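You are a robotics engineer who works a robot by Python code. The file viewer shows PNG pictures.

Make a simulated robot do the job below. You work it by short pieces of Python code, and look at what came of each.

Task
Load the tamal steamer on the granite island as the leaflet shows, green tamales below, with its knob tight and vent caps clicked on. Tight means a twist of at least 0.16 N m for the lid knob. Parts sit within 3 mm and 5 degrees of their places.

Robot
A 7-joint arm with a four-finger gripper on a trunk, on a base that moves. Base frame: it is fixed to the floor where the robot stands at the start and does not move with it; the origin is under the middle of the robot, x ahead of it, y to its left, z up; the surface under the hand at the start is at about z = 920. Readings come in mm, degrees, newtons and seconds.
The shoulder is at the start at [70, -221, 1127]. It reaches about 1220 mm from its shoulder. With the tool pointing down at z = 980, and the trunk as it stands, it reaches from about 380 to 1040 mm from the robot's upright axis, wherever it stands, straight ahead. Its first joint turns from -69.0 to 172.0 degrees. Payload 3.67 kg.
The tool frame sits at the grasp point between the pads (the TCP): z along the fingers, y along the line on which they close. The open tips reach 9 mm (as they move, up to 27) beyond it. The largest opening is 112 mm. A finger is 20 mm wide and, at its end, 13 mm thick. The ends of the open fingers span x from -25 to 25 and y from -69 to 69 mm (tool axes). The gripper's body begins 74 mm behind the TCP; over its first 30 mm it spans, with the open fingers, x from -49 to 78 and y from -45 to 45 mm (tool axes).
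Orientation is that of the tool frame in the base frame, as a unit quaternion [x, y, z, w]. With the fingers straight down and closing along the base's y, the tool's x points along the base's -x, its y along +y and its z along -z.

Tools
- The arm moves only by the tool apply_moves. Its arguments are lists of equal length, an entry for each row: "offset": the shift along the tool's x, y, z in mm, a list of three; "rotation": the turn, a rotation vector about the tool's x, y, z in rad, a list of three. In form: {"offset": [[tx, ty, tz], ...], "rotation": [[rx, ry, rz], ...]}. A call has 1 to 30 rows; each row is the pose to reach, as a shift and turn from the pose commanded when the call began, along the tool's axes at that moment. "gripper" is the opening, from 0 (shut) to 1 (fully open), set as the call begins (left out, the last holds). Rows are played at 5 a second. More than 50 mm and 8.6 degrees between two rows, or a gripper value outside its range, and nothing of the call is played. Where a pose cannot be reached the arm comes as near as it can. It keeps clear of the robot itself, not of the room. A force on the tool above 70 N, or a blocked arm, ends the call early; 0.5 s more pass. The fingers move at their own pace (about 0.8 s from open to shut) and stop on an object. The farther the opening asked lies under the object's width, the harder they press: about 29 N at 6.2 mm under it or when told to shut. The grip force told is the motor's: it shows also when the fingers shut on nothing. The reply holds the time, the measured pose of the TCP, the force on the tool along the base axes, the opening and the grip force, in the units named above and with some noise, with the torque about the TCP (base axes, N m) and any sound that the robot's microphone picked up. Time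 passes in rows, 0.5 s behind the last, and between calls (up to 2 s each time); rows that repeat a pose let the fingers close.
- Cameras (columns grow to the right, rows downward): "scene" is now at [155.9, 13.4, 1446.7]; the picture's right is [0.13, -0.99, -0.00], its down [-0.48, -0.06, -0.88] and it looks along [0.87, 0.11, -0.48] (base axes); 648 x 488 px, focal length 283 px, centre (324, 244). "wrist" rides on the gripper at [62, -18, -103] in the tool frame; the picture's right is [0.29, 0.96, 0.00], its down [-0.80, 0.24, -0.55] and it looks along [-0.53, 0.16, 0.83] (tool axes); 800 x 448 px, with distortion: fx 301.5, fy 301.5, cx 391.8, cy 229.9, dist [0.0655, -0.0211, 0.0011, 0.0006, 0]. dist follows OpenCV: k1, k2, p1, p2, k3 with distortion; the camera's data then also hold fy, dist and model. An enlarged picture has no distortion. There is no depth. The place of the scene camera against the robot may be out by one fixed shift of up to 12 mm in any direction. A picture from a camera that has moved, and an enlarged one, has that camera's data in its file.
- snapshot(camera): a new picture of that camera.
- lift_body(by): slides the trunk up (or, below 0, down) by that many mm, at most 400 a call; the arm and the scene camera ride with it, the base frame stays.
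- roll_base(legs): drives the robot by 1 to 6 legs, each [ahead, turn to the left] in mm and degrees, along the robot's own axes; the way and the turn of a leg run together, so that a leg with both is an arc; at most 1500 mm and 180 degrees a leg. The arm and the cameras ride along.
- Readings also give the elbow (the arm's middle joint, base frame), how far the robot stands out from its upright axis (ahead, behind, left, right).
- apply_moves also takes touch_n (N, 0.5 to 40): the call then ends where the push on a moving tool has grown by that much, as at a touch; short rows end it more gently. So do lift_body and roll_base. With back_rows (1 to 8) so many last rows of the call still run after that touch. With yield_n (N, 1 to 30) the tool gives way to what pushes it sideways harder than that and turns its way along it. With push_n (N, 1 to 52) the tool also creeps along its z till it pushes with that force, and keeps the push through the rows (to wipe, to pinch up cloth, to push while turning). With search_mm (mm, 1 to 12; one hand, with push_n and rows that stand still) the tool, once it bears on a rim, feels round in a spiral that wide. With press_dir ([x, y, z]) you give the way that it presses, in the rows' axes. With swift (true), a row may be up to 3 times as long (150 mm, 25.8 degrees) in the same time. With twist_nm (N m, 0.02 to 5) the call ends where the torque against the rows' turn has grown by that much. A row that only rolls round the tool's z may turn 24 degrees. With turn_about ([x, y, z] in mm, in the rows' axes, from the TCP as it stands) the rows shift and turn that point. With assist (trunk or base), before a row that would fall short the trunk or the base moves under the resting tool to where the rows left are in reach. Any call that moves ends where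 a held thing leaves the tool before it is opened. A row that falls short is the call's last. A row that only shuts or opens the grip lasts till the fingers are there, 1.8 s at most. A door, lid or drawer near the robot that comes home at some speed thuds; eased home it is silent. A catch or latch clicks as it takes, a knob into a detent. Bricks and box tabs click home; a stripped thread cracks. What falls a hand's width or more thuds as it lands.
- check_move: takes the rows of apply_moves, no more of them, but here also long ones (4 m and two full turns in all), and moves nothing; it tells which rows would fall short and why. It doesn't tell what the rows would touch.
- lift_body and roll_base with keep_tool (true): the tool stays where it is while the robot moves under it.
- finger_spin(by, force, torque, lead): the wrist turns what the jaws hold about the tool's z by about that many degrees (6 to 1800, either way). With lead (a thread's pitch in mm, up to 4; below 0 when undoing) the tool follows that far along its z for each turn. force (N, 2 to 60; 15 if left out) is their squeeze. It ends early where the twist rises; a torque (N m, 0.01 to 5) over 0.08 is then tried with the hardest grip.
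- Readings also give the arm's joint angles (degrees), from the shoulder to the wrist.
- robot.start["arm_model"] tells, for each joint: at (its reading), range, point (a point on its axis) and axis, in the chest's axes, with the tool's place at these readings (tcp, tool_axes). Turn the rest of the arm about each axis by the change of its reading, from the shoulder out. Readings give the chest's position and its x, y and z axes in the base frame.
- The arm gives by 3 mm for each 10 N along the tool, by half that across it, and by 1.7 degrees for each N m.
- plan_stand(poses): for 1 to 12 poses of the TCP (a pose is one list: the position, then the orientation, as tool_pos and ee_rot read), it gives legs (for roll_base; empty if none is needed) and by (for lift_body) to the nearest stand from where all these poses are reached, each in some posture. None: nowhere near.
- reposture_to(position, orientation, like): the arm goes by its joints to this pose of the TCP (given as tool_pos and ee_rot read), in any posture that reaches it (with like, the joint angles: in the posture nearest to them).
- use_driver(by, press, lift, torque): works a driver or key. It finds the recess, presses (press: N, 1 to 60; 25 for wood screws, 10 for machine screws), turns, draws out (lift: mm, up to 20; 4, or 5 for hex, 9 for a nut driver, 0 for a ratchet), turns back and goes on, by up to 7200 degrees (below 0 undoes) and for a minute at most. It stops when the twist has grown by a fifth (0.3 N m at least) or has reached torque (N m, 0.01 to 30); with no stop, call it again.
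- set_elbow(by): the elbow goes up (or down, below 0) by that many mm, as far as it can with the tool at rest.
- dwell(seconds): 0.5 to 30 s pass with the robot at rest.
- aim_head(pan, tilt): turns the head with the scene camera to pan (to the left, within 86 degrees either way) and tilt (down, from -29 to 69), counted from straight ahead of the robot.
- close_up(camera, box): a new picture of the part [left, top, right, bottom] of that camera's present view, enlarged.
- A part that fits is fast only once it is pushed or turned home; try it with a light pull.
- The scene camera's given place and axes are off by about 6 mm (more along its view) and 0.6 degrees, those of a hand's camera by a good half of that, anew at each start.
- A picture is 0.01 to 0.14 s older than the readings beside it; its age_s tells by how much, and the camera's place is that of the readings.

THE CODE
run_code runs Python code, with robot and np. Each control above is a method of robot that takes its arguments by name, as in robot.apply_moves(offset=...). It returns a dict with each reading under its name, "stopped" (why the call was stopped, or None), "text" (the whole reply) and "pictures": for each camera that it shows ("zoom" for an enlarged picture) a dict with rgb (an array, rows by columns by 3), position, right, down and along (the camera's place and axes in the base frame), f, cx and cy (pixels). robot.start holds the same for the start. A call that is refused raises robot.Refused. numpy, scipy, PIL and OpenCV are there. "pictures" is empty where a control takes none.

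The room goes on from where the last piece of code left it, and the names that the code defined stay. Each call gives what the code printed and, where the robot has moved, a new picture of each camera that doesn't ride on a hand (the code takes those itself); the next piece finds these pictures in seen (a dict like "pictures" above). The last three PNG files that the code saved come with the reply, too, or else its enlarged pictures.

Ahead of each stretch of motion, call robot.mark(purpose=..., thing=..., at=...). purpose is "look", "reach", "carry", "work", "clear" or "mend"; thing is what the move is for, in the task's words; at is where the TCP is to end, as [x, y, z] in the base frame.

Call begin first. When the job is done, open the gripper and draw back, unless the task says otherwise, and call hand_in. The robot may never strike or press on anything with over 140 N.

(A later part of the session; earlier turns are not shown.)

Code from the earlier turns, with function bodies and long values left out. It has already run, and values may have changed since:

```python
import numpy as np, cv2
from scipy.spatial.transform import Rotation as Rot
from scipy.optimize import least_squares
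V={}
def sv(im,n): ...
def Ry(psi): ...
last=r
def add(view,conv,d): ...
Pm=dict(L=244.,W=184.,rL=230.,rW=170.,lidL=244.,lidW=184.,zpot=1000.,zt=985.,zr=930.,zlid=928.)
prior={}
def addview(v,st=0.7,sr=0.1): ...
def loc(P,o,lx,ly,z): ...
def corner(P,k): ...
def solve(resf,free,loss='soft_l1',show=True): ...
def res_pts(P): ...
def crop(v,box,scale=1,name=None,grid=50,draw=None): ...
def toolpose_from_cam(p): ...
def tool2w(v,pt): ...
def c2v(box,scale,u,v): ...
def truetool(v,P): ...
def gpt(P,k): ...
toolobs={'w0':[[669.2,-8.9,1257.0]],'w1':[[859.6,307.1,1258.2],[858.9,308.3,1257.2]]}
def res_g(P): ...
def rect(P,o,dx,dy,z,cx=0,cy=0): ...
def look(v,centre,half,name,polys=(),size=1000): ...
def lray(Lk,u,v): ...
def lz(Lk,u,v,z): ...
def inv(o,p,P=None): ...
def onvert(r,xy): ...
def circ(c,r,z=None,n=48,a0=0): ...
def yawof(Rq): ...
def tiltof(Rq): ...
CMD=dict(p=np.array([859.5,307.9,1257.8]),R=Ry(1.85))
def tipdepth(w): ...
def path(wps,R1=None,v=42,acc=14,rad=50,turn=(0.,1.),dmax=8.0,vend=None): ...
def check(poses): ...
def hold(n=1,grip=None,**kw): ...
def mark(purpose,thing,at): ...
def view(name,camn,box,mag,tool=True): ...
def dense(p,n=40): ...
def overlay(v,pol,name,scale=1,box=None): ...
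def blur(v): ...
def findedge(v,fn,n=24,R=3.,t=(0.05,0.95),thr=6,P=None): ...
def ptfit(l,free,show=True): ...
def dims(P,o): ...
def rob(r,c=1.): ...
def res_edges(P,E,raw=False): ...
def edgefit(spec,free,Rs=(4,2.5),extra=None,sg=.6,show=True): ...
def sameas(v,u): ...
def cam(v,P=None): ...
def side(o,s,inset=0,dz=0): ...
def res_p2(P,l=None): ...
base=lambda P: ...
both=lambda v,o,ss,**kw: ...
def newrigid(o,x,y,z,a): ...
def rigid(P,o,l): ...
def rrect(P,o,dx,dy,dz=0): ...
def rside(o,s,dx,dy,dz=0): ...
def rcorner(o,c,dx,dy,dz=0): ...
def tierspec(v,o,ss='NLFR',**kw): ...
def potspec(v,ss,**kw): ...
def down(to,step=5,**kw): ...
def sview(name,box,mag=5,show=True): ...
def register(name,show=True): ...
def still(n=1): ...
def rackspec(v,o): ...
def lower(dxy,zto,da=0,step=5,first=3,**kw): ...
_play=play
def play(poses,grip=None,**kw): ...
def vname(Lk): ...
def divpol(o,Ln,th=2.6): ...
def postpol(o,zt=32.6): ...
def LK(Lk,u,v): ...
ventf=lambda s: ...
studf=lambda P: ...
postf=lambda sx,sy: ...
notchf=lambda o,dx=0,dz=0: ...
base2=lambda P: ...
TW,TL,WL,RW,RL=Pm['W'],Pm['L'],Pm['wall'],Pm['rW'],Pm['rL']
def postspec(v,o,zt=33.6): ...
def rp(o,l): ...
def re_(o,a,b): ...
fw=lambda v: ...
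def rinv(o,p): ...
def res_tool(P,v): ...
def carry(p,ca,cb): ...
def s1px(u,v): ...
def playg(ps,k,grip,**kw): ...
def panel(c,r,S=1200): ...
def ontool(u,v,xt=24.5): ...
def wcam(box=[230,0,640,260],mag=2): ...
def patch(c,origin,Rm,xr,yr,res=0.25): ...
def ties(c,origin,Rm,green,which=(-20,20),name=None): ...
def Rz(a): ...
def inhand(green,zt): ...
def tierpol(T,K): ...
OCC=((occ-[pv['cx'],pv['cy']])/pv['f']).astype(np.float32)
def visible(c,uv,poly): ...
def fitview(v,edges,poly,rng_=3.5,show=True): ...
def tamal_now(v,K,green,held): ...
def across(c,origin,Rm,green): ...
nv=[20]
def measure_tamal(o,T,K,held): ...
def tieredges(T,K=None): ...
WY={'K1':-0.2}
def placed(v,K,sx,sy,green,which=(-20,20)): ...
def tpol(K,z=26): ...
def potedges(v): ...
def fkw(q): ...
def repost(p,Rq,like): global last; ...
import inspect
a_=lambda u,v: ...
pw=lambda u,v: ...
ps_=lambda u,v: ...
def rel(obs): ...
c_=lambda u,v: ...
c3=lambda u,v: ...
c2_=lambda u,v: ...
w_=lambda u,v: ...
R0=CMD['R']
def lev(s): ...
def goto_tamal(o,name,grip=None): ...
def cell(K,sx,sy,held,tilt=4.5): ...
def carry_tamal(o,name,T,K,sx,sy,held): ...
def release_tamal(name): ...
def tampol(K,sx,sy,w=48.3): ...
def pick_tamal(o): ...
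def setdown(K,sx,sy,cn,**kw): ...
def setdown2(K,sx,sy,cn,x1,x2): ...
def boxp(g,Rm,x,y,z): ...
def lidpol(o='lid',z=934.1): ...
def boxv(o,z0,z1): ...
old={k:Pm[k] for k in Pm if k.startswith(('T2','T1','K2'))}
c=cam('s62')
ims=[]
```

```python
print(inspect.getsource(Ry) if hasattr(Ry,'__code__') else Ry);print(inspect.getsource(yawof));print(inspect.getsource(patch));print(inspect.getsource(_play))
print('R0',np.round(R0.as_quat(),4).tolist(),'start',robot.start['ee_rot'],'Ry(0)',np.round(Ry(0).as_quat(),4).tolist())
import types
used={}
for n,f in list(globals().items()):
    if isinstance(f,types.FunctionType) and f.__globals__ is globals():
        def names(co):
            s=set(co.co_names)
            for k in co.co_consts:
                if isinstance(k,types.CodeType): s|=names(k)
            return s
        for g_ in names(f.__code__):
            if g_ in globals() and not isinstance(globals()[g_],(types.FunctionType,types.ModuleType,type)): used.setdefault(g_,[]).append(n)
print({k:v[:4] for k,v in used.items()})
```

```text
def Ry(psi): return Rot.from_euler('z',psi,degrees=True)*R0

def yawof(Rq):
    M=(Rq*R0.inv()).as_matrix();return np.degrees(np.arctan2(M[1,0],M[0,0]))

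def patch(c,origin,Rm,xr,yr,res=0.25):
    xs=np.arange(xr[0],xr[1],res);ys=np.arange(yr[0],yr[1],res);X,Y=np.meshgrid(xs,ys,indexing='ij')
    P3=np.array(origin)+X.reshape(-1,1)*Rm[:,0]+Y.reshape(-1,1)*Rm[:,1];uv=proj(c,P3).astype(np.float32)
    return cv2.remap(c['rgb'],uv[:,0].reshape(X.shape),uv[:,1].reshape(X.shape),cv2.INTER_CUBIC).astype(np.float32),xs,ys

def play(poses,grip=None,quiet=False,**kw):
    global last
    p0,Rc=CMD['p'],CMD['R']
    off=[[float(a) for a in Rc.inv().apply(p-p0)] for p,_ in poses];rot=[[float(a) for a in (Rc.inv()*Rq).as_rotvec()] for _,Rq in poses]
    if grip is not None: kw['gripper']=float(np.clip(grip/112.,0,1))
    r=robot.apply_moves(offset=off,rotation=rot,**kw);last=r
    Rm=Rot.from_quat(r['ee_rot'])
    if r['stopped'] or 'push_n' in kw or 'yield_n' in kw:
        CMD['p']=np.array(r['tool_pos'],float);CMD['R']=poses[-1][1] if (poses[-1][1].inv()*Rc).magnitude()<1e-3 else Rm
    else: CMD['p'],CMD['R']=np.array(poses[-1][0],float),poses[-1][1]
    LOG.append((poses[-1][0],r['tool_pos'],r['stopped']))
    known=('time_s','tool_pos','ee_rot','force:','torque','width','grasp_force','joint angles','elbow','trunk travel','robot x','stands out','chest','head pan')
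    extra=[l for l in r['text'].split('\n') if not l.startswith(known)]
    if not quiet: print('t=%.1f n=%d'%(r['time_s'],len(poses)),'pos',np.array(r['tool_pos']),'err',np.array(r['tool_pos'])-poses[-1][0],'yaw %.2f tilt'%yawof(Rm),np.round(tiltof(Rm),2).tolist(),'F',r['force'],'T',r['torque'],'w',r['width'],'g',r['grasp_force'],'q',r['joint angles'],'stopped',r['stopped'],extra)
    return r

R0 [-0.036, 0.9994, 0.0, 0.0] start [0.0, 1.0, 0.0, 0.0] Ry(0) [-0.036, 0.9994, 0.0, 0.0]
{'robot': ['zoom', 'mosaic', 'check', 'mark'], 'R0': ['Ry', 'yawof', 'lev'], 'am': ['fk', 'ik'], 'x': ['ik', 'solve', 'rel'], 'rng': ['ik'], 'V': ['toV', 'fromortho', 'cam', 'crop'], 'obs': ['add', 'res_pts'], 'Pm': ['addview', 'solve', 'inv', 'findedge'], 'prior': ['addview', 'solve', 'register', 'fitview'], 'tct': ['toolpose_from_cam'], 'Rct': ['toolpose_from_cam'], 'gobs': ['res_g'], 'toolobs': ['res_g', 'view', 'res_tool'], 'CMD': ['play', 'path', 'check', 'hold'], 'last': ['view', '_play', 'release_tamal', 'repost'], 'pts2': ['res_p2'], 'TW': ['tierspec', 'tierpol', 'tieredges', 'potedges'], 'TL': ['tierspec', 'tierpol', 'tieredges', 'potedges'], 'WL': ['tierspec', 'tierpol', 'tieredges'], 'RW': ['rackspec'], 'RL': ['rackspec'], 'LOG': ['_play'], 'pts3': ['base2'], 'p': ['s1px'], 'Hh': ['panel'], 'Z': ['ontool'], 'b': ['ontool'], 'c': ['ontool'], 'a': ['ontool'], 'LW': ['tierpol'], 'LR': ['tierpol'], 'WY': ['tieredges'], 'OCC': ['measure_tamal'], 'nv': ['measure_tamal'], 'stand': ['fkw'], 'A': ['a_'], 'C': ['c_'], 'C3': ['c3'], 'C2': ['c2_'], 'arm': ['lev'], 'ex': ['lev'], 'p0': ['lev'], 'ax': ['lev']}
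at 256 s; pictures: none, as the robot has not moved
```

```python
R0=Rot.from_quat([0,1,0,0]);print('hand yaw',yawof(CMD['R']))
def tielines(v,K,sx,sy,zt=26.5,yr=(-19,19),which=(-20,20)):
    c=cam(v);im,xs,ys=patch(c,rigid(Pm,K,[sx*45,sy*62,zt]),Rz(Pm[K+'a']+90),(-55,55),(-35,35));r_,g_,b_=im[...,0],im[...,1],im[...,2]
    sc=cv2.GaussianBlur((r_-g_)/(r_+10)-0.3*(g_/255),(0,0),1.5);out=[]
    for x0 in which:
        m=np.abs(xs-x0)<6.5;P_=[]
        for j in np.where((ys>yr[0])&(ys<yr[1]))[0][::2]:
            seg=sc[m,j];b0=np.median(seg);pk=seg.max()-b0
            if pk<.08 or (im[m,j,0].mean()<im[m,j,2].mean()*1.5): continue
            w=np.clip(seg-(b0+seg.max())/2,0,None);P_.append((ys[j],(xs[m]*w).sum()/w.sum()))
        if len(P_)<25: out.append(None);continue
        P_=np.array(P_);s=least_squares(lambda q:q[0]+q[1]*P_[:,0]-P_[:,1],[x0,0],loss='soft_l1',f_scale=.15)
        out.append((round(s.x[0]-x0,2),round(-np.degrees(s.x[1]),2),len(P_),round(s.fun.std(),2)))
    return out
for (sx,sy),vs in {(1,1):['s54','s56','s60','s62','w54','w55'],(-1,1):['s56','s60','s62','w56','w55'],(-1,-1):['s60','s62','w57','w58','w59','w60','w61'],(1,-1):['s62','w60','w61']}.items():
    print(sx,sy)
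    for v in vs: print('   ',v,tielines(v,'K2',sx,sy,yr=(-19,19) if (v[0]=='w' or sx>0) else (-19,8)))
def holes(v,K):
    im,xs,ys=patch(cam(v),rigid(Pm,K,[0,0,0]),Rz(Pm[K+'a']),(-84,84),(-114,114));gr=im.mean(2);bg=cv2.medianBlur(gr.astype(np.uint8),61).astype(np.float32)
    m=((gr<bg*.55)&(bg>50)).astype(np.uint8);n,lab,st,ce=cv2.connectedComponentsWithStats(m);H=[]
    for i in range(1,n):
        w,h,ar=st[i,2],st[i,3],st[i,4]
        if 16<w<28 and 16<h<28 and abs(w-h)<4 and ar>.72*w*h: H.append((xs[0]+ce[i,1]*.25,ys[0]+ce[i,0]*.25))
    return np.array(H),im
for v in['s54','s56','s60','s62','w54','w56','w58','w59','w61']:
    H,im=holes(v,'K2');print(v,len(H),np.round(H[:6],1).tolist())
```

```text
hand yaw 98.0440040114235
1 1
    s54 [(np.float64(-0.39), np.float64(3.93), 76, np.float64(0.28)), (np.float64(-0.27), np.float64(4.07), 73, np.float64(0.41))]
    s56 [(np.float64(-0.59), np.float64(3.56), 76, np.float64(0.2)), (np.float64(-0.49), np.float64(3.92), 76, np.float64(0.42))]
    s60 [(np.float64(-0.11), np.float64(3.97), 76, np.float64(0.13)), (np.float64(0.01), np.float64(4.22), 76, np.float64(0.41))]
    s62 [(np.float64(0.19), np.float64(3.8), 76, np.float64(0.16)), (np.float64(0.3), np.float64(4.11), 75, np.float64(0.4))]
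    w54 [(np.float64(0.19), np.float64(3.99), 76, np.float64(0.12)), (np.float64(0.28), np.float64(3.81), 74, np.float64(0.49))]
    w55 [(np.float64(0.45), np.float64(4.01), 76, np.float64(0.22)), (np.float64(0.48), np.float64(3.81), 73, np.float64(0.6))]
-1 1
    s56 [(np.float64(-0.06), np.float64(4.18), 54, np.float64(0.02)), (np.float64(0.08), np.float64(4.37), 54, np.float64(0.24))]
    s60 [(np.float64(-0.36), np.float64(4.52), 54, np.float64(0.02)), (np.float64(-0.15), np.float64(4.66), 54, np.float64(0.5))]
    s62 [(np.float64(-0.19), np.float64(4.94), 54, np.float64(0.04)), (np.float64(0.02), np.float64(5.21), 54, np.float64(0.74))]
    w56 [(np.float64(0.96), np.float64(4.74), 76, np.float64(0.57)), None]
    w55 [(np.float64(1.49), np.float64(2.72), 74, np.float64(0.06)), (np.float64(2.03), np.float64(1.0), 76, np.float64(0.15))]
-1 -1
    s60 [(np.float64(-0.36), np.float64(4.06), 54, np.float64(0.04)), (np.float64(-0.26), np.float64(4.42), 54, np.float64(0.46))]
    s62 [(np.float64(-0.23), np.float64(4.31), 54, np.float64(0.04)), (np.float64(-0.09), np.float64(4.84), 54, np.float64(0.87))]
    w57 [(np.float64(0.76), np.float64(3.48), 60, np.float64(0.16)), (np.float64(1.35), np.float64(1.83), 76, np.float64(0.19))]
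    w58 [(np.float64(-0.06), np.float64(4.77), 56, np.float64(0.21)), (np.float64(0.03), np.float64(4.23), 76, np.float64(0.37))]
    w59 [(np.float64(-0.19), np.float64(4.33), 72, np.float64(0.27)), None]
    w60 [(np.float64(-0.29), np.float64(4.53), 71, np.float64(0.31)), None]
    w61 [(np.float64(0.72), np.float64(4.22), 76, np.float64(0.31)), None]
1 -1
    s62 [(np.float64(0.39), np.float64(3.53), 76, np.float64(0.22)), (np.float64(0.5), np.float64(3.92), 76, np.float64(0.59))]
    w60 [(np.float64(1.01), np.float64(5.92), 74, np.float64(0.07)), (np.float64(1.67), np.float64(7.23), 76, np.float64(0.35))]
    w61 [(np.float64(0.93), np.float64(3.82), 76, np.float64(0.13)), (np.float64(1.57), np.float64(3.92), 76, np.float64(0.18))]
s54 42 [[-20.6, -108.3], [-20.5, -94.0], [-20.5, -79.6], [-20.5, -65.2], [-20.4, -50.8], [-20.4, -36.5]]
s56 30 [[-19.8, -108.3], [-19.7, -93.9], [-19.6, -79.6], [-19.5, -65.2], [-19.5, -50.8], [-19.4, -36.5]]
s60 14 [[-33.2, 6.4], [-19.3, 6.8], [51.7, -36.4], [65.3, -79.5], [65.4, -65.2], [65.4, -50.8]]
s62 4 [[-19.8, 6.8], [-6.3, 107.5], [51.1, 7.2], [79.0, 7.4]]
w54 5 [[-79.1, -21.0], [-78.9, 7.6], [-64.9, -6.7], [-50.8, -6.7], [76.8, 107.8]]
w56 28 [[-78.0, 51.7], [-78.0, 80.7], [-78.0, 95.2], [35.3, -93.0], [35.4, -78.6], [35.4, -49.7]]
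w58 26 [[37.0, -93.0], [37.0, -78.5], [37.0, -64.1], [37.0, -49.7], [37.0, -35.3], [37.0, -20.9]]
w59 5 [[-76.9, -107.4], [8.0, 51.2], [8.0, 65.6], [8.0, 80.1], [8.0, 94.4]]
w61 0 []
at 256 s; pictures: none, as the robot has not moved
```

```python
def mpose(sx,sy,x,zM,tilt,w=51.):
    Rt=Rot.from_rotvec(Rz(Pm['K2a'])[:,1]*np.radians(-sx*tilt))*Ry(Pm['K2a']+90-0.1)
    return rigid(Pm,'K2',[x,sy*62,zM])-Rt.apply([0,0,tipdepth(w)]),Rt
def mlook(sx,sy):
    v='w%d'%nv[0];nv[0]+=1;view(v,'wrist',[60,0,780,330],2);fitview(v,tieredges('T2'),OCC,rng_=2.5);overlay(v,tierpol('T2','K2'),'a.png')
    a,b=truetool(v,Pm);M=rinv('K2',a+b@[0,0,tipdepth(last['width'])])
    im,xs,ys=patch(cam(v),rigid(Pm,'K2',[sx*45,sy*62,26]),Rz(Pm['K2a']+90),(-55,55),(-45,45),res=.125);im=np.ascontiguousarray(im.clip(0,255)).astype(np.uint8).copy()
    im=(255*(im/255.)**.7).astype(np.uint8)
    for xx in(-45,-20,20,45): i=np.argmin(abs(xs-xx));im[i,::3]=(255,0,255)
    for yy in(-25,0,25): j=np.argmin(abs(ys-yy));im[::3,j]=(255,0,255)
    sv(np.ascontiguousarray(im[::-1,::-1]),'c.png');print('pad middle in rack',np.round(M,2).tolist(),'hand yaw',round(yawof(Rot.from_matrix(b)),2),'ties',tielines(v,'K2',sx,sy));return M
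nv[0]=63
hv,Rt=mpose(1,1,45.0,32,3.);p0=CMD['p'].copy();mark('mend','skew yellow tamales',hv)
ps=path([p0+[0,0,70],[935,190,1180],np.r_[hv[:2],1180],hv],Rt,v=44,acc=13,vend=7,rad=[40,55,28,0],turn=(.1,.7))
t=check(ps);assert t.startswith('every'),t
print(np.round([p for p,_ in ps]).tolist())
r=play(ps);M=mlook(1,1)
```

```text
[[986.0, 181.0, 1014.0], [986.0, 181.0, 1032.0], [985.0, 181.0, 1060.0], [975.0, 183.0, 1098.0], [957.0, 186.0, 1136.0], [930.0, 191.0, 1166.0], [892.0, 197.0, 1179.0], [853.0, 203.0, 1180.0], [819.0, 209.0, 1180.0], [793.0, 213.0, 1172.0], [787.0, 214.0, 1152.0], [787.0, 214.0, 1137.0], [787.0, 214.0, 1127.0], [787.0, 214.0, 1124.0]]
t=259.2 n=14 pos [ 786.1  215.2 1123.8] err [-0.8  1.1 -0.5] yaw 94.29 tilt [2.75, 0.1] F [0.2, -0.8, 0.0] T [-0.02, 0.01, 0.02] w 50.9 g 0.0 q [139.7, 37.9, 57.8, 119.6, -58.1, -74.4, -25.7] stopped None ["joints allow a turn about the tool's z of: [250.0, -150.0]"]
w63 delta [-1.72, 0.01, -0.2, -0.12, -0.23, 0.32] edges 20/-0.4 22/0.4 - - 9/1.2 10/-0.8 - - 56/0.7 43/-0.8
pad middle in rack [44.61, 61.74, 32.05] hand yaw 93.87 ties [(np.float64(0.13), np.float64(3.61), 71, np.float64(0.04)), (np.float64(0.15), np.float64(3.68), 76, np.float64(0.27))]
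at 259 s; pictures: scene, a.png, c.png
```

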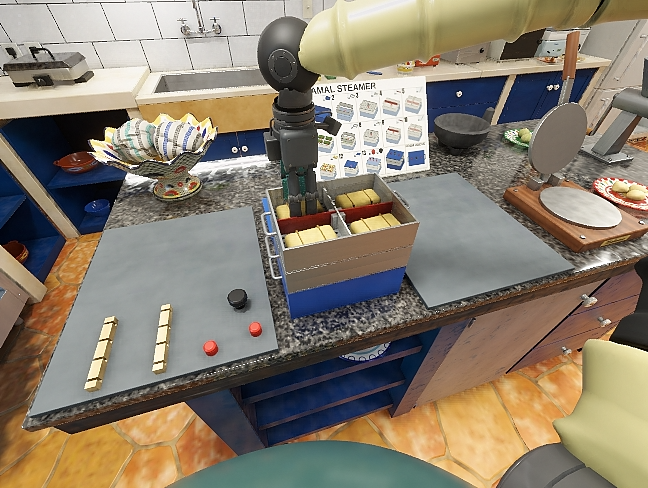

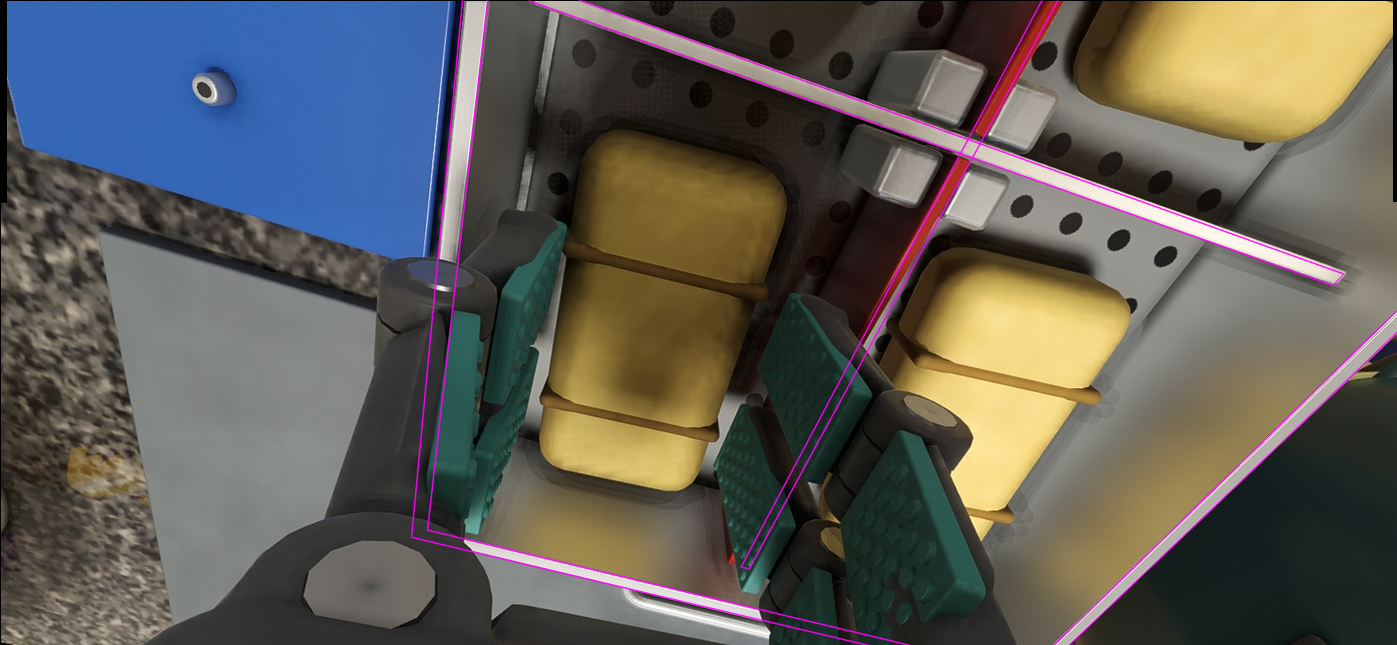

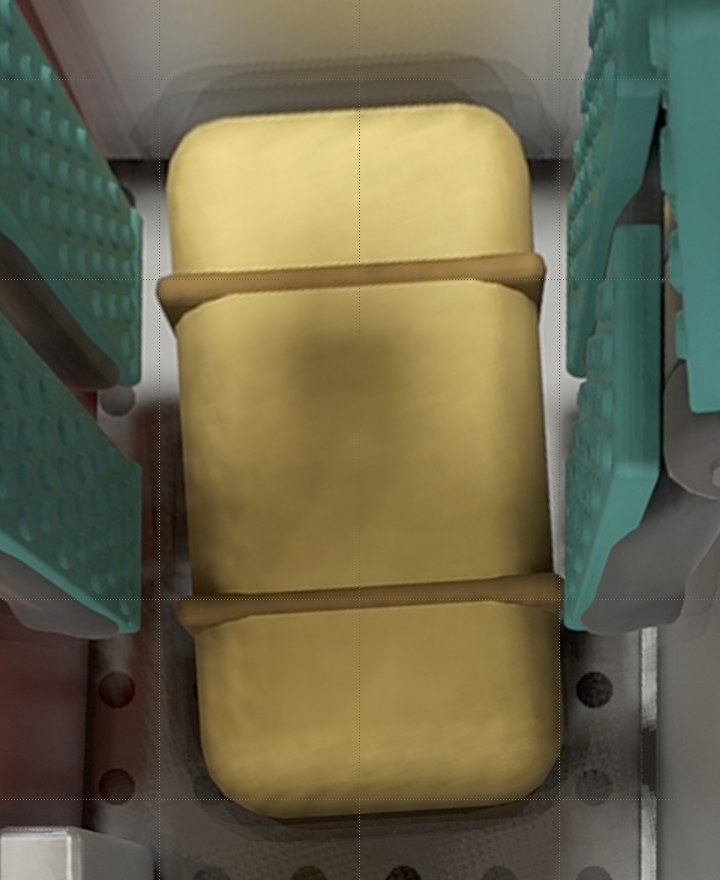

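```python
def square(M,dx,zM,w=55):
    d=Rz(Pm['K2a'])@[dx,0,0];zt=CMD['p'][2]+zM-M[2]-(tipdepth(last['width'])-tipdepth(w))
    r=lower(d[:2],zt,first=2,step=4,touch_n=5,grip=w)
    if r['stopped']: return r
    r=hold(1,grip=45.0);return r
r=square(M,0.5,19.8)
M=mlook(1,1)
```

```text
t=260.3 n=4 pos [ 787.2  214.8 1121.9] err [-0.2  0.7 10.3] yaw 94.14 tilt [2.73, 0.58] F [-1.8, -0.1, 0.9] T [-0.01, -0.01, 0.0] w 54.3 g 0.0 q [139.6, 38.1, 57.7, 119.7, -58.2, -73.8, -25.7] stopped stopped in row 3: the force on the tool changed by as much as was asked; the commanded pose now lies on the row's line, as far along as the tool got ["joints allow a turn about the tool's z of: [250.0, -150.0]", "stopped in row 3: the force on the tool changed by as much as was asked; the commanded pose now lies on the row's line, as far along as the tool got"]
w64 delta [-1.19, -0.62, 0.8, -0.16, -0.11, 0.25] edges 19/-0.4 21/0.5 - - 9/0.9 10/-0.7 - - 56/0.7 53/-0.8
pad middle in rack [45.35, 62.45, 30.46] hand yaw 93.9 ties [(np.float64(0.05), np.float64(3.53), 72, np.float64(0.05)), (np.float64(0.05), np.float64(3.63), 76, np.float64(0.3))]
at 260 s; pictures: scene, a.png, c.png
```

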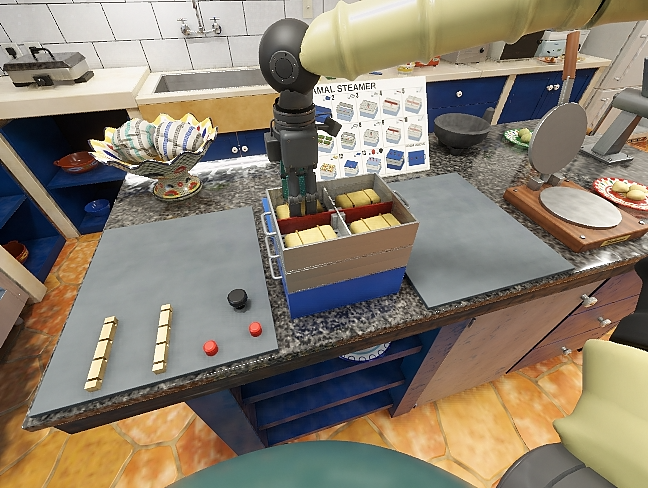

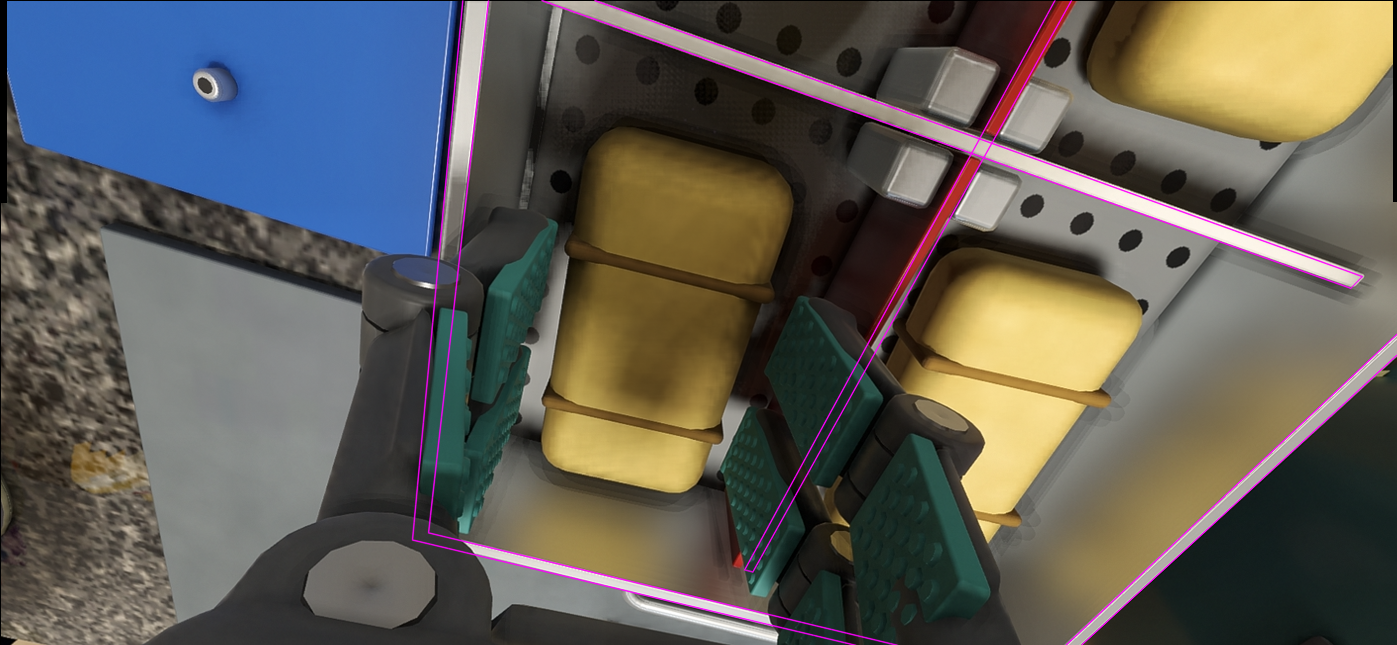

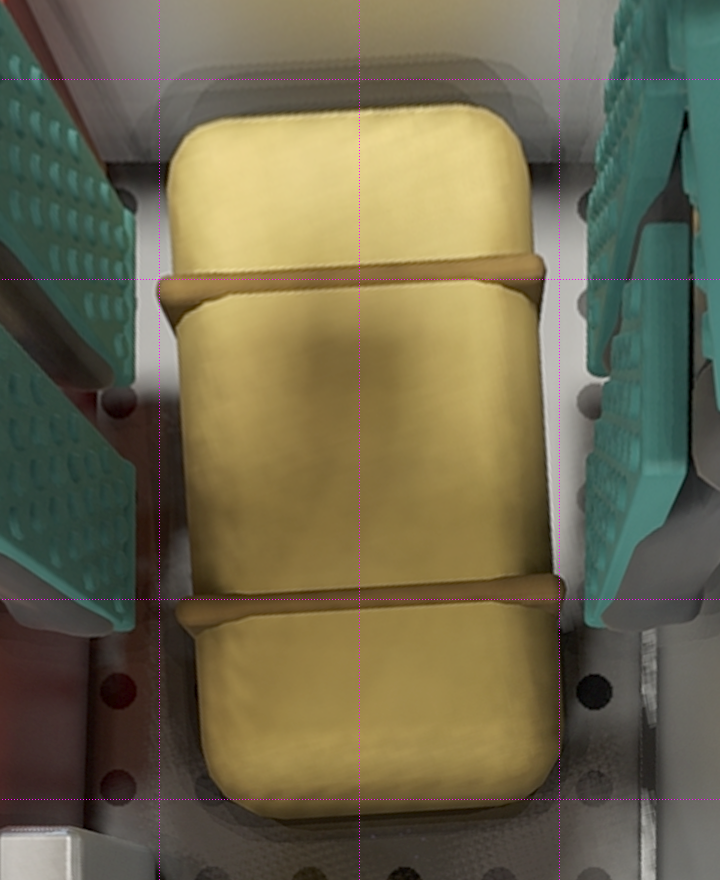

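```python
def square(sx,sy,M,x,tilt,w=None,zo=21.3,tn=6):
    w_=w or last['width'];Mc=CMD['p']+CMD['R'].apply([0,0,tipdepth(last['width'])]);_,Rt=mpose(sx,sy,x,0,tilt)
    zM=zo-w_/2*np.sin(np.radians(tilt));d=Rz(Pm['K2a'])@[x-M[0],sy*62-M[1],0];H=M[2]-zM
    ps=[(Mc+d-[0,0,h]-Rt.apply([0,0,tipdepth(w_)]),Rt) for h in np.linspace(1,H,4)]
    r=play(ps,touch_n=tn,grip=w)
    if r['stopped']: return r
    return hold(1,grip=45.0)
r=square(1,1,M,44.7,6.)
M=mlook(1,1)
```

```text
t=261.7 n=4 pos [ 785.5  215.1 1117.6] err [0.  1.5 7.8] yaw 94.22 tilt [5.81, 0.38] F [0.0, -0.1, 1.4] T [0.06, 0.03, -0.04] w 54.8 g 0.1 q [140.7, 38.3, 56.8, 121.7, -61.0, -71.7, -23.9] stopped stopped in row 4: the force on the tool changed by as much as was asked; the commanded pose now lies on the row's line, as far along as the tool got ["joints allow a turn about the tool's z of: [250.0, -150.0]", "stopped in row 4: the force on the tool changed by as much as was asked; the commanded pose now lies on the row's line, as far along as the tool got"]
w65 delta [2.26, -0.8, 1.84, -0.06, -0.16, 0.21] edges 15/-0.5 15/0.7 - - 10/0.1 1/0.6 - - 58/0.8 45/-1.0
pad middle in rack [47.23, 61.39, 28.09] hand yaw 93.92 ties [(np.float64(0.67), np.float64(3.74), 70, np.float64(0.1)), (np.float64(1.33), np.float64(4.32), 76, np.float64(0.26))]
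at 262 s; pictures: scene, a.png, c.png
```

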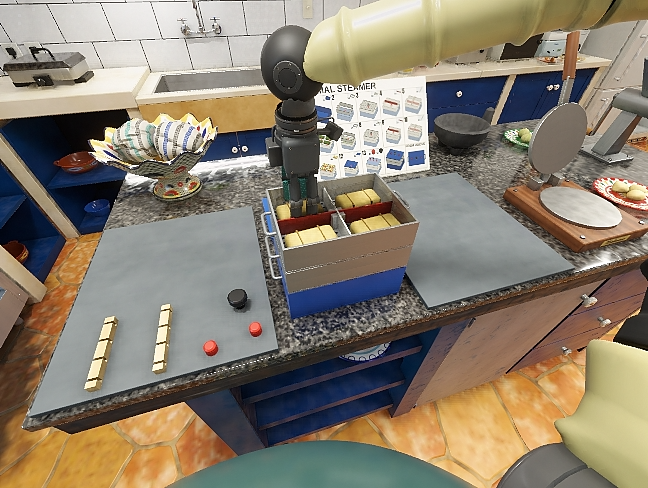

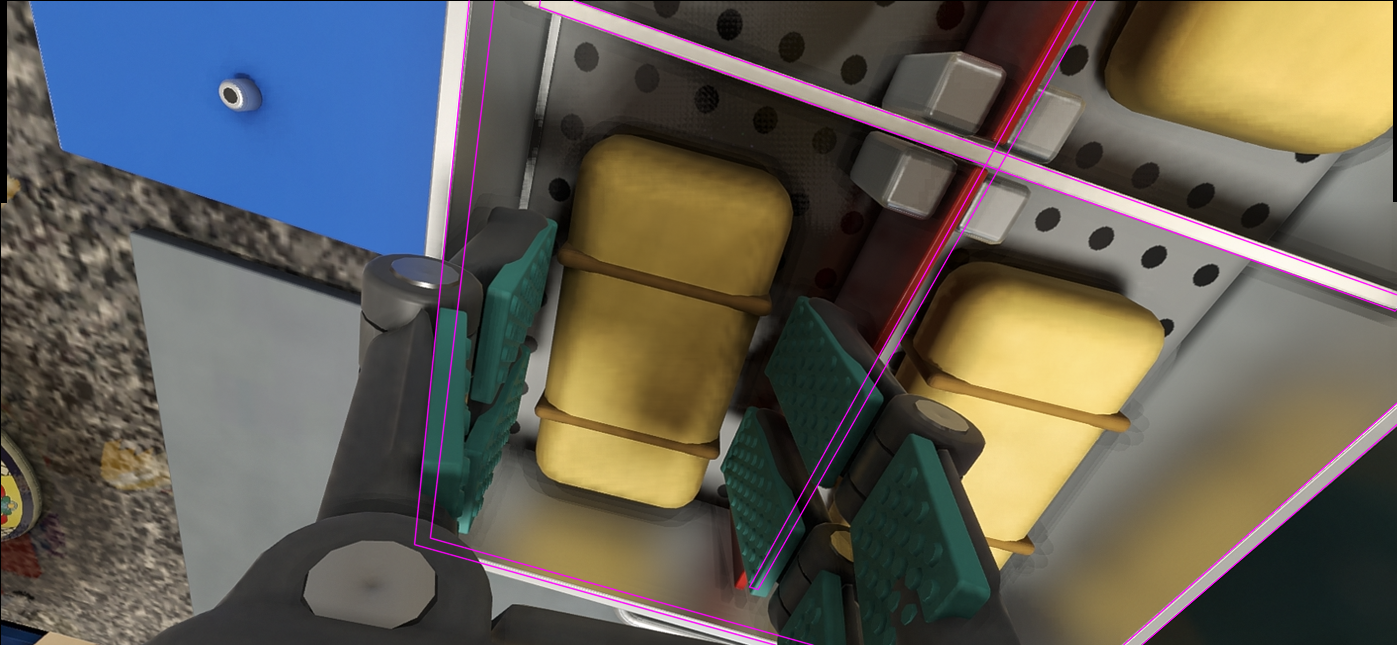

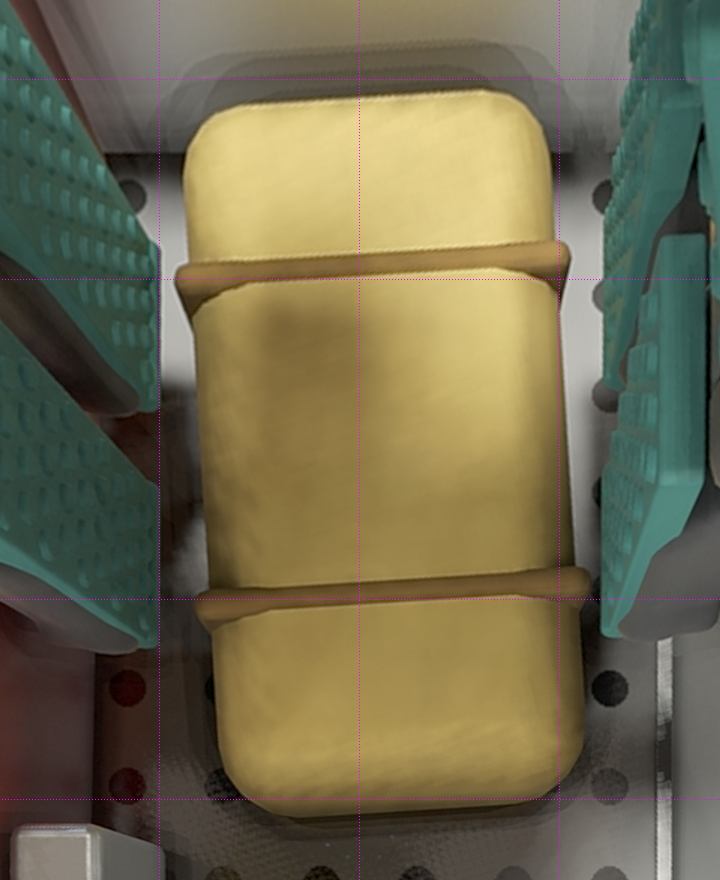

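```python
def tieredges2():
    e=[rside('T2',s,TW-2*i,TL-2*i) for s in 'NLFR' for i in(0,WL)]
    return e+[re_('K2',[-80,WY['K2']+s*1.25,36.6],[80,WY['K2']+s*1.25,36.6]) for s in(-1,1)]+[re_('K2',[s*12.4,-12,32.8],[s*12.4,12,32.8]) for s in(-1,1)]
def mlook(sx,sy,v=None,seed=(-1,-.3,.3),rng_=1.4):
    if v is None: v='w%d'%nv[0];nv[0]+=1;view(v,'wrist',[60,0,780,330],2)
    for i in range(6): Pm[f'{v}_{i}']=0.
    a0,_=toolpose_from_cam(V[v]);d0=(np.array(toolobs[v][0])+V[v]['cmd']*1.0)/2-a0
    for i in range(3): Pm[f'{v}_{i}']=float(d0[i]*.7-(.3 if i==0 else 0))
    fitview(v,tieredges2(),OCC,rng_=rng_);overlay(v,tierpol('T2','K2')+postpol('K2',33.2)[:1],'a.png')
    a,b=truetool(v,Pm);M=rinv('K2',a+b@[0,0,tipdepth(last['width'])])
    im,xs,ys=patch(cam(v),rigid(Pm,'K2',[sx*45,sy*62,26]),Rz(Pm['K2a']+90),(-55,55),(-45,45),res=.125);im=np.ascontiguousarray(im.clip(0,255)).astype(np.uint8).copy()
    im=(255*(im/255.)**.7).astype(np.uint8)
    for xx in(-45,-20,20,45): i=np.argmin(abs(xs-xx));im[i,::3]=(255,0,255)
    for yy in(-25,0,25): j=np.argmin(abs(ys-yy));im[::3,j]=(255,0,255)
    sv(np.ascontiguousarray(im[::-1,::-1]),'c.png');print('pad middle in rack',np.round(M,2).tolist(),'hand yaw',round(yawof(Rot.from_matrix(b)),2),'ties',[[float(x) for x in t] if t else None for t in tielines(v,'K2',sx,sy)]);return M
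M=mlook(1,1,'w65')
sview('s65',[250,160,430,290],5.9)
C2=look('s65',rigid(Pm,'K2',[10,40,35]),90,'b.png',tierpol('T2','K2'),size=1300)
```

```text
w65 delta [-0.74, -0.9, -0.34, 0.03, -0.17, 0.24] edges 14/-0.6 15/0.3 - - 3/2.3 10/-0.4 - - 56/0.8 49/-0.8 38/1.0 42/-0.4
pad middle in rack [44.31, 61.32, 25.81] hand yaw 93.89 ties [[0.08, 3.64, 74.0, 0.04], [0.07, 3.8, 76.0, 0.34]]
s65 n 39 reported [-0.1 -0.3  4. ] moved [-0.17, -0.35, 4.02] med res 0.13
at 262 s; pictures: a.png, c.png, b.png
```

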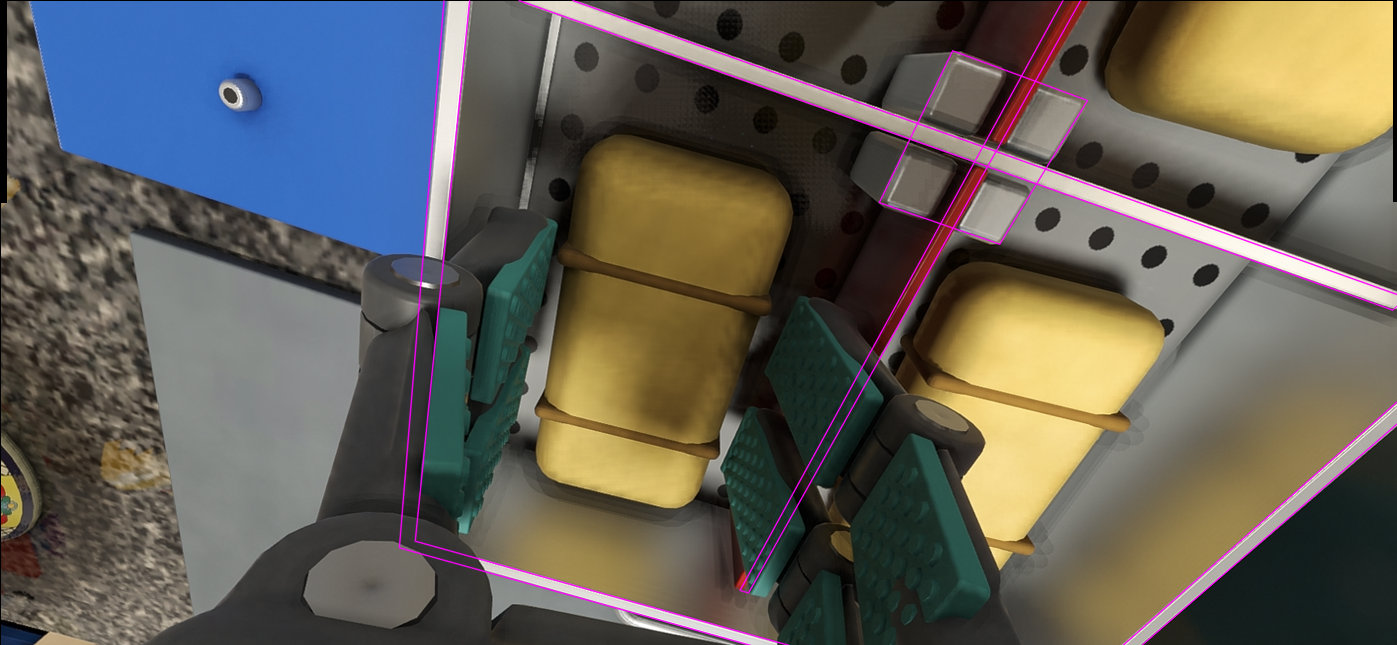

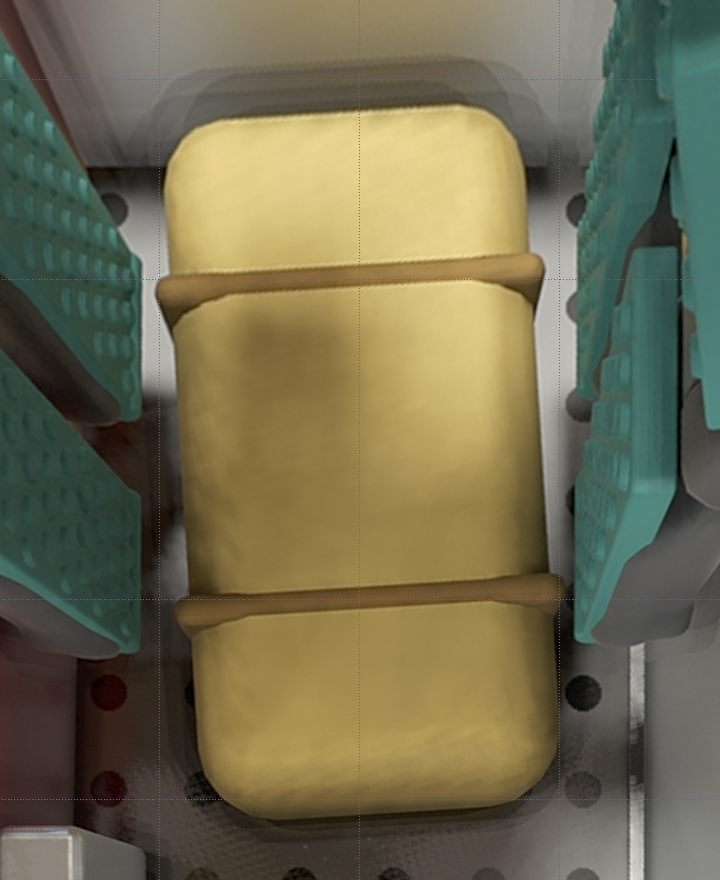

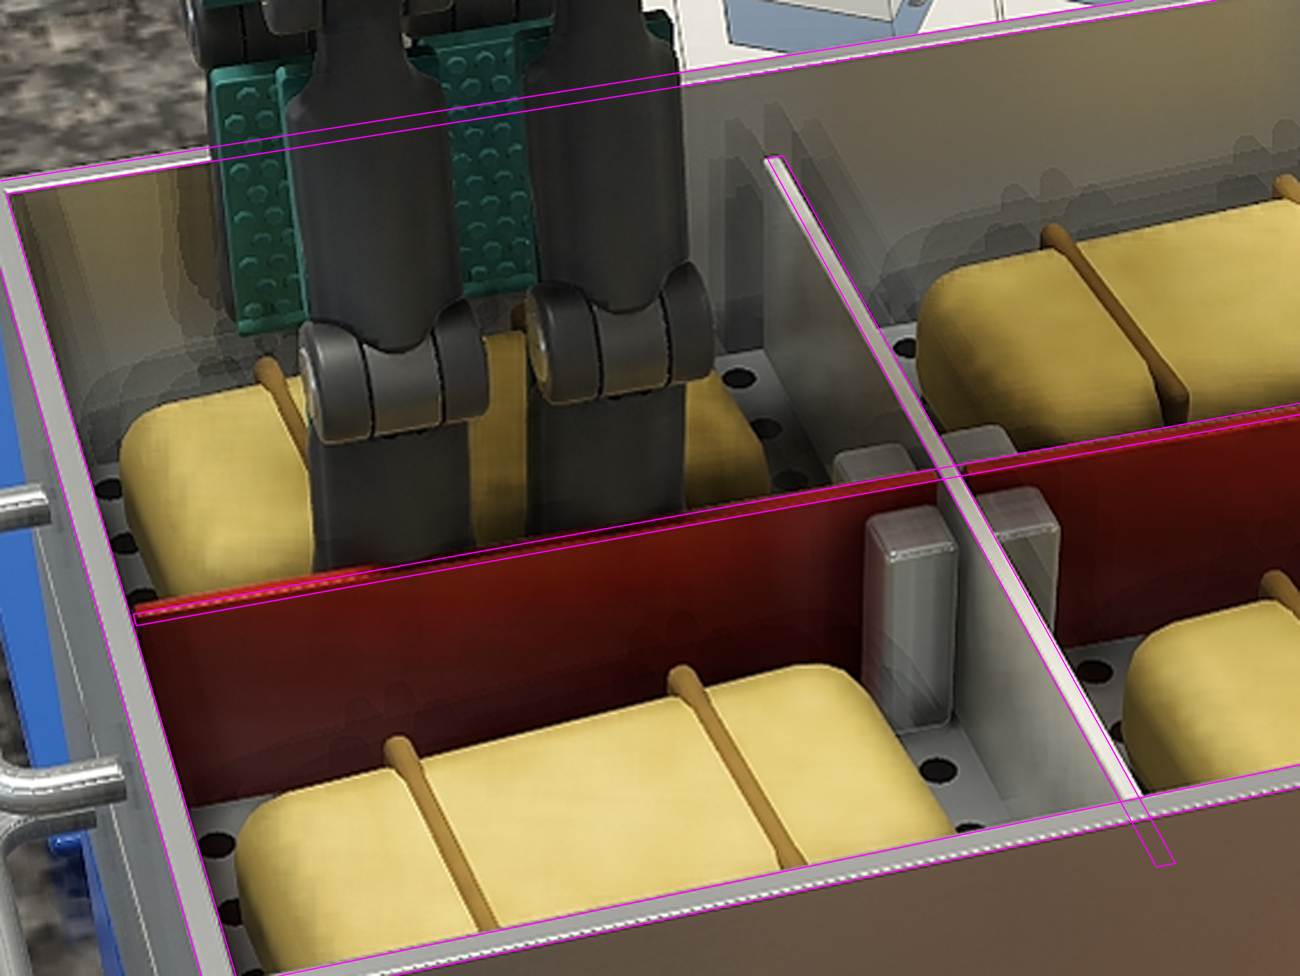

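```python
def square(sx,sy,M,x,tilt,w=None,zo=21.8,tn=12,pre=1.6):
    w_=w or last['width'];Mc=CMD['p']+CMD['R'].apply([0,0,tipdepth(last['width'])]);_,Rt=mpose(sx,sy,x,0,tilt)
    zM=zo-w_/2*np.sin(np.radians(tilt));H=M[2]-zM;h1=max(0,M[2]-26)
    rows=[(-sx*pre-(x-M[0])*0,h1),(-sx*.3,h1+1.5),(0,(h1+1.5+H)/2),(0,H)]
    ps=[(Mc+Rz(Pm['K2a'])@[x-M[0]+dx,sy*62-M[1],-h]-Rt.apply([0,0,tipdepth(w_)]),Rt) for dx,h in rows]
    r=play(ps,touch_n=tn,grip=w)
    if r['stopped']: return r
    return hold(1,grip=45.0)
r=square(1,1,M,44.8,5.,pre=2.1)
M=mlook(1,1)
```

```text
t=263.0 n=4 pos [ 786.7  214.  1112.3] err [ 0.3 -0.3  1.1] yaw 94.06 tilt [4.68, 0.49] F [-0.7, 1.6, 2.5] T [0.02, 0.01, 0.07] w 53.7 g 0.2 q [140.1, 38.1, 56.6, 121.2, -60.4, -71.8, -24.4] stopped None ["joints allow a turn about the tool's z of: [260.0, -150.0]"]
t=263.5 n=1 pos [ 786.8  213.8 1110.3] err [ 0.4 -0.5 -0.9] yaw 94.06 tilt [5.09, 0.42] F [-0.3, 0.8, 0.6] T [-0.04, 0.06, -0.02] w 49.0 g 14.4 q [140.2, 38.0, 56.4, 121.5, -60.8, -71.5, -24.1] stopped None ['mean force: [-0.31, 0.26, 1.93]', "joints allow a turn about the tool's z of: [260.0, -150.0]"]
w66 delta [-1.69, -1.58, 0.64, 0.13, -0.13, 0.26] edges 11/-0.7 13/0.2 - - - 10/-0.1 - - 54/0.8 42/-0.8 43/0.7 43/-0.4
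pad middle in rack [45.39, 61.84, 18.9] hand yaw 93.88 ties [[-0.04, -0.76, 75.0, 0.06], [-0.27, -0.34, 76.0, 0.2]]
at 264 s; pictures: scene, a.png, c.png
```

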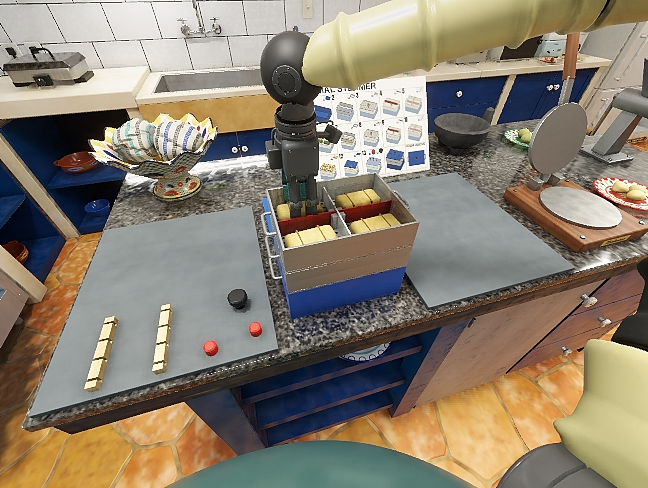

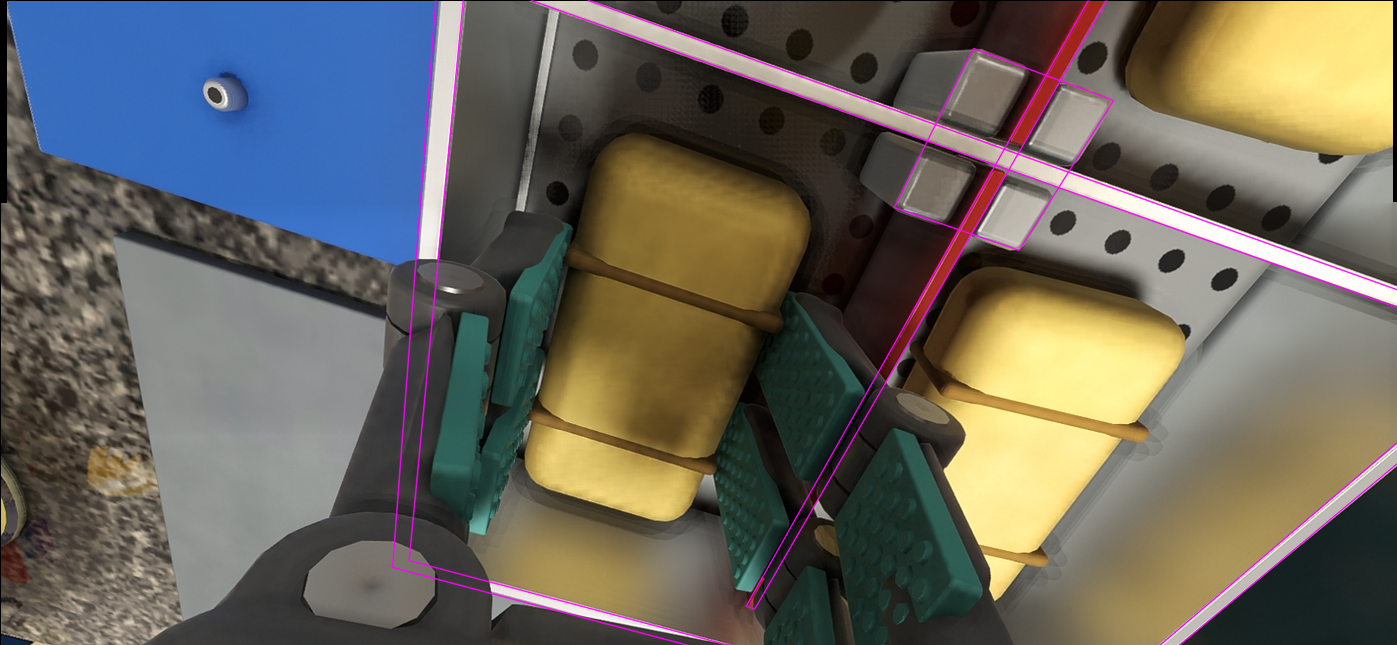

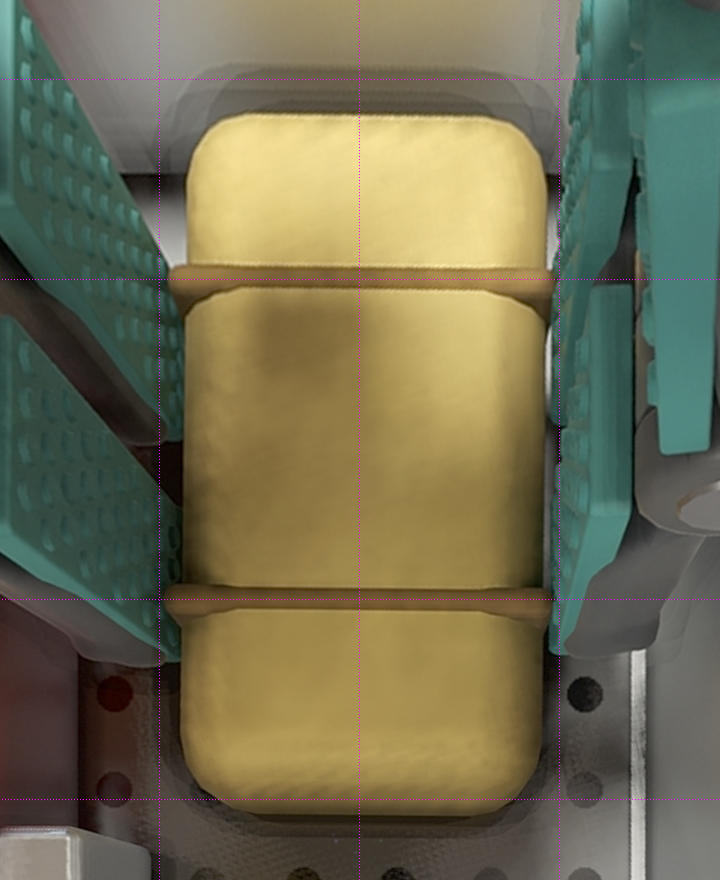

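```python
def tocell(sx,sy,x,tilt,zM=30.5):
    r=hold(1,grip=last['width']+3.1,quiet=True);w=r['width']
    hv,Rt=mpose(sx,sy,x,zM,tilt,w);p0=CMD['p'].copy();mark('mend','skew yellow tamales',hv);zt=1162.
    ps=path([np.r_[p0[:2],zt],np.r_[hv[:2],zt],hv],Rt,v=40,acc=12,vend=8,rad=[14,14,0],turn=(.25,.75))
    t=check(ps);assert t.startswith('every'),t
    r=play(ps);assert not r['stopped'];return mlook(sx,sy)
M=tocell(1,-1,45.2,5.)
```

```text
t=267.0 n=10 pos [ 795.5   90.  1121.2] err [ 0.3 -0.4 -1.4] yaw 94.06 tilt [5.09, 0.42] F [-0.6, 1.1, -0.7] T [0.0, -0.01, 0.01] w 52.0 g 0.1 q [143.8, 51.5, 52.1, 122.2, -64.0, -78.3, -34.2] stopped None ["joints allow a turn about the tool's z of: [250.0, -140.0]"]
w67 delta [-1.14, -0.25, 1.04, -0.1, 0.15, -0.18] edges 16/-0.3 18/0.5 - - 10/0.2 - 55/0.2 37/-1.1 - - - -
pad middle in rack [45.12, -62.57, 30.14] hand yaw 94.45 ties [[0.47, 3.96, 74.0, 0.06], [0.61, 4.0, 76.0, 0.24]]
at 267 s; pictures: scene, a.png, c.png
```

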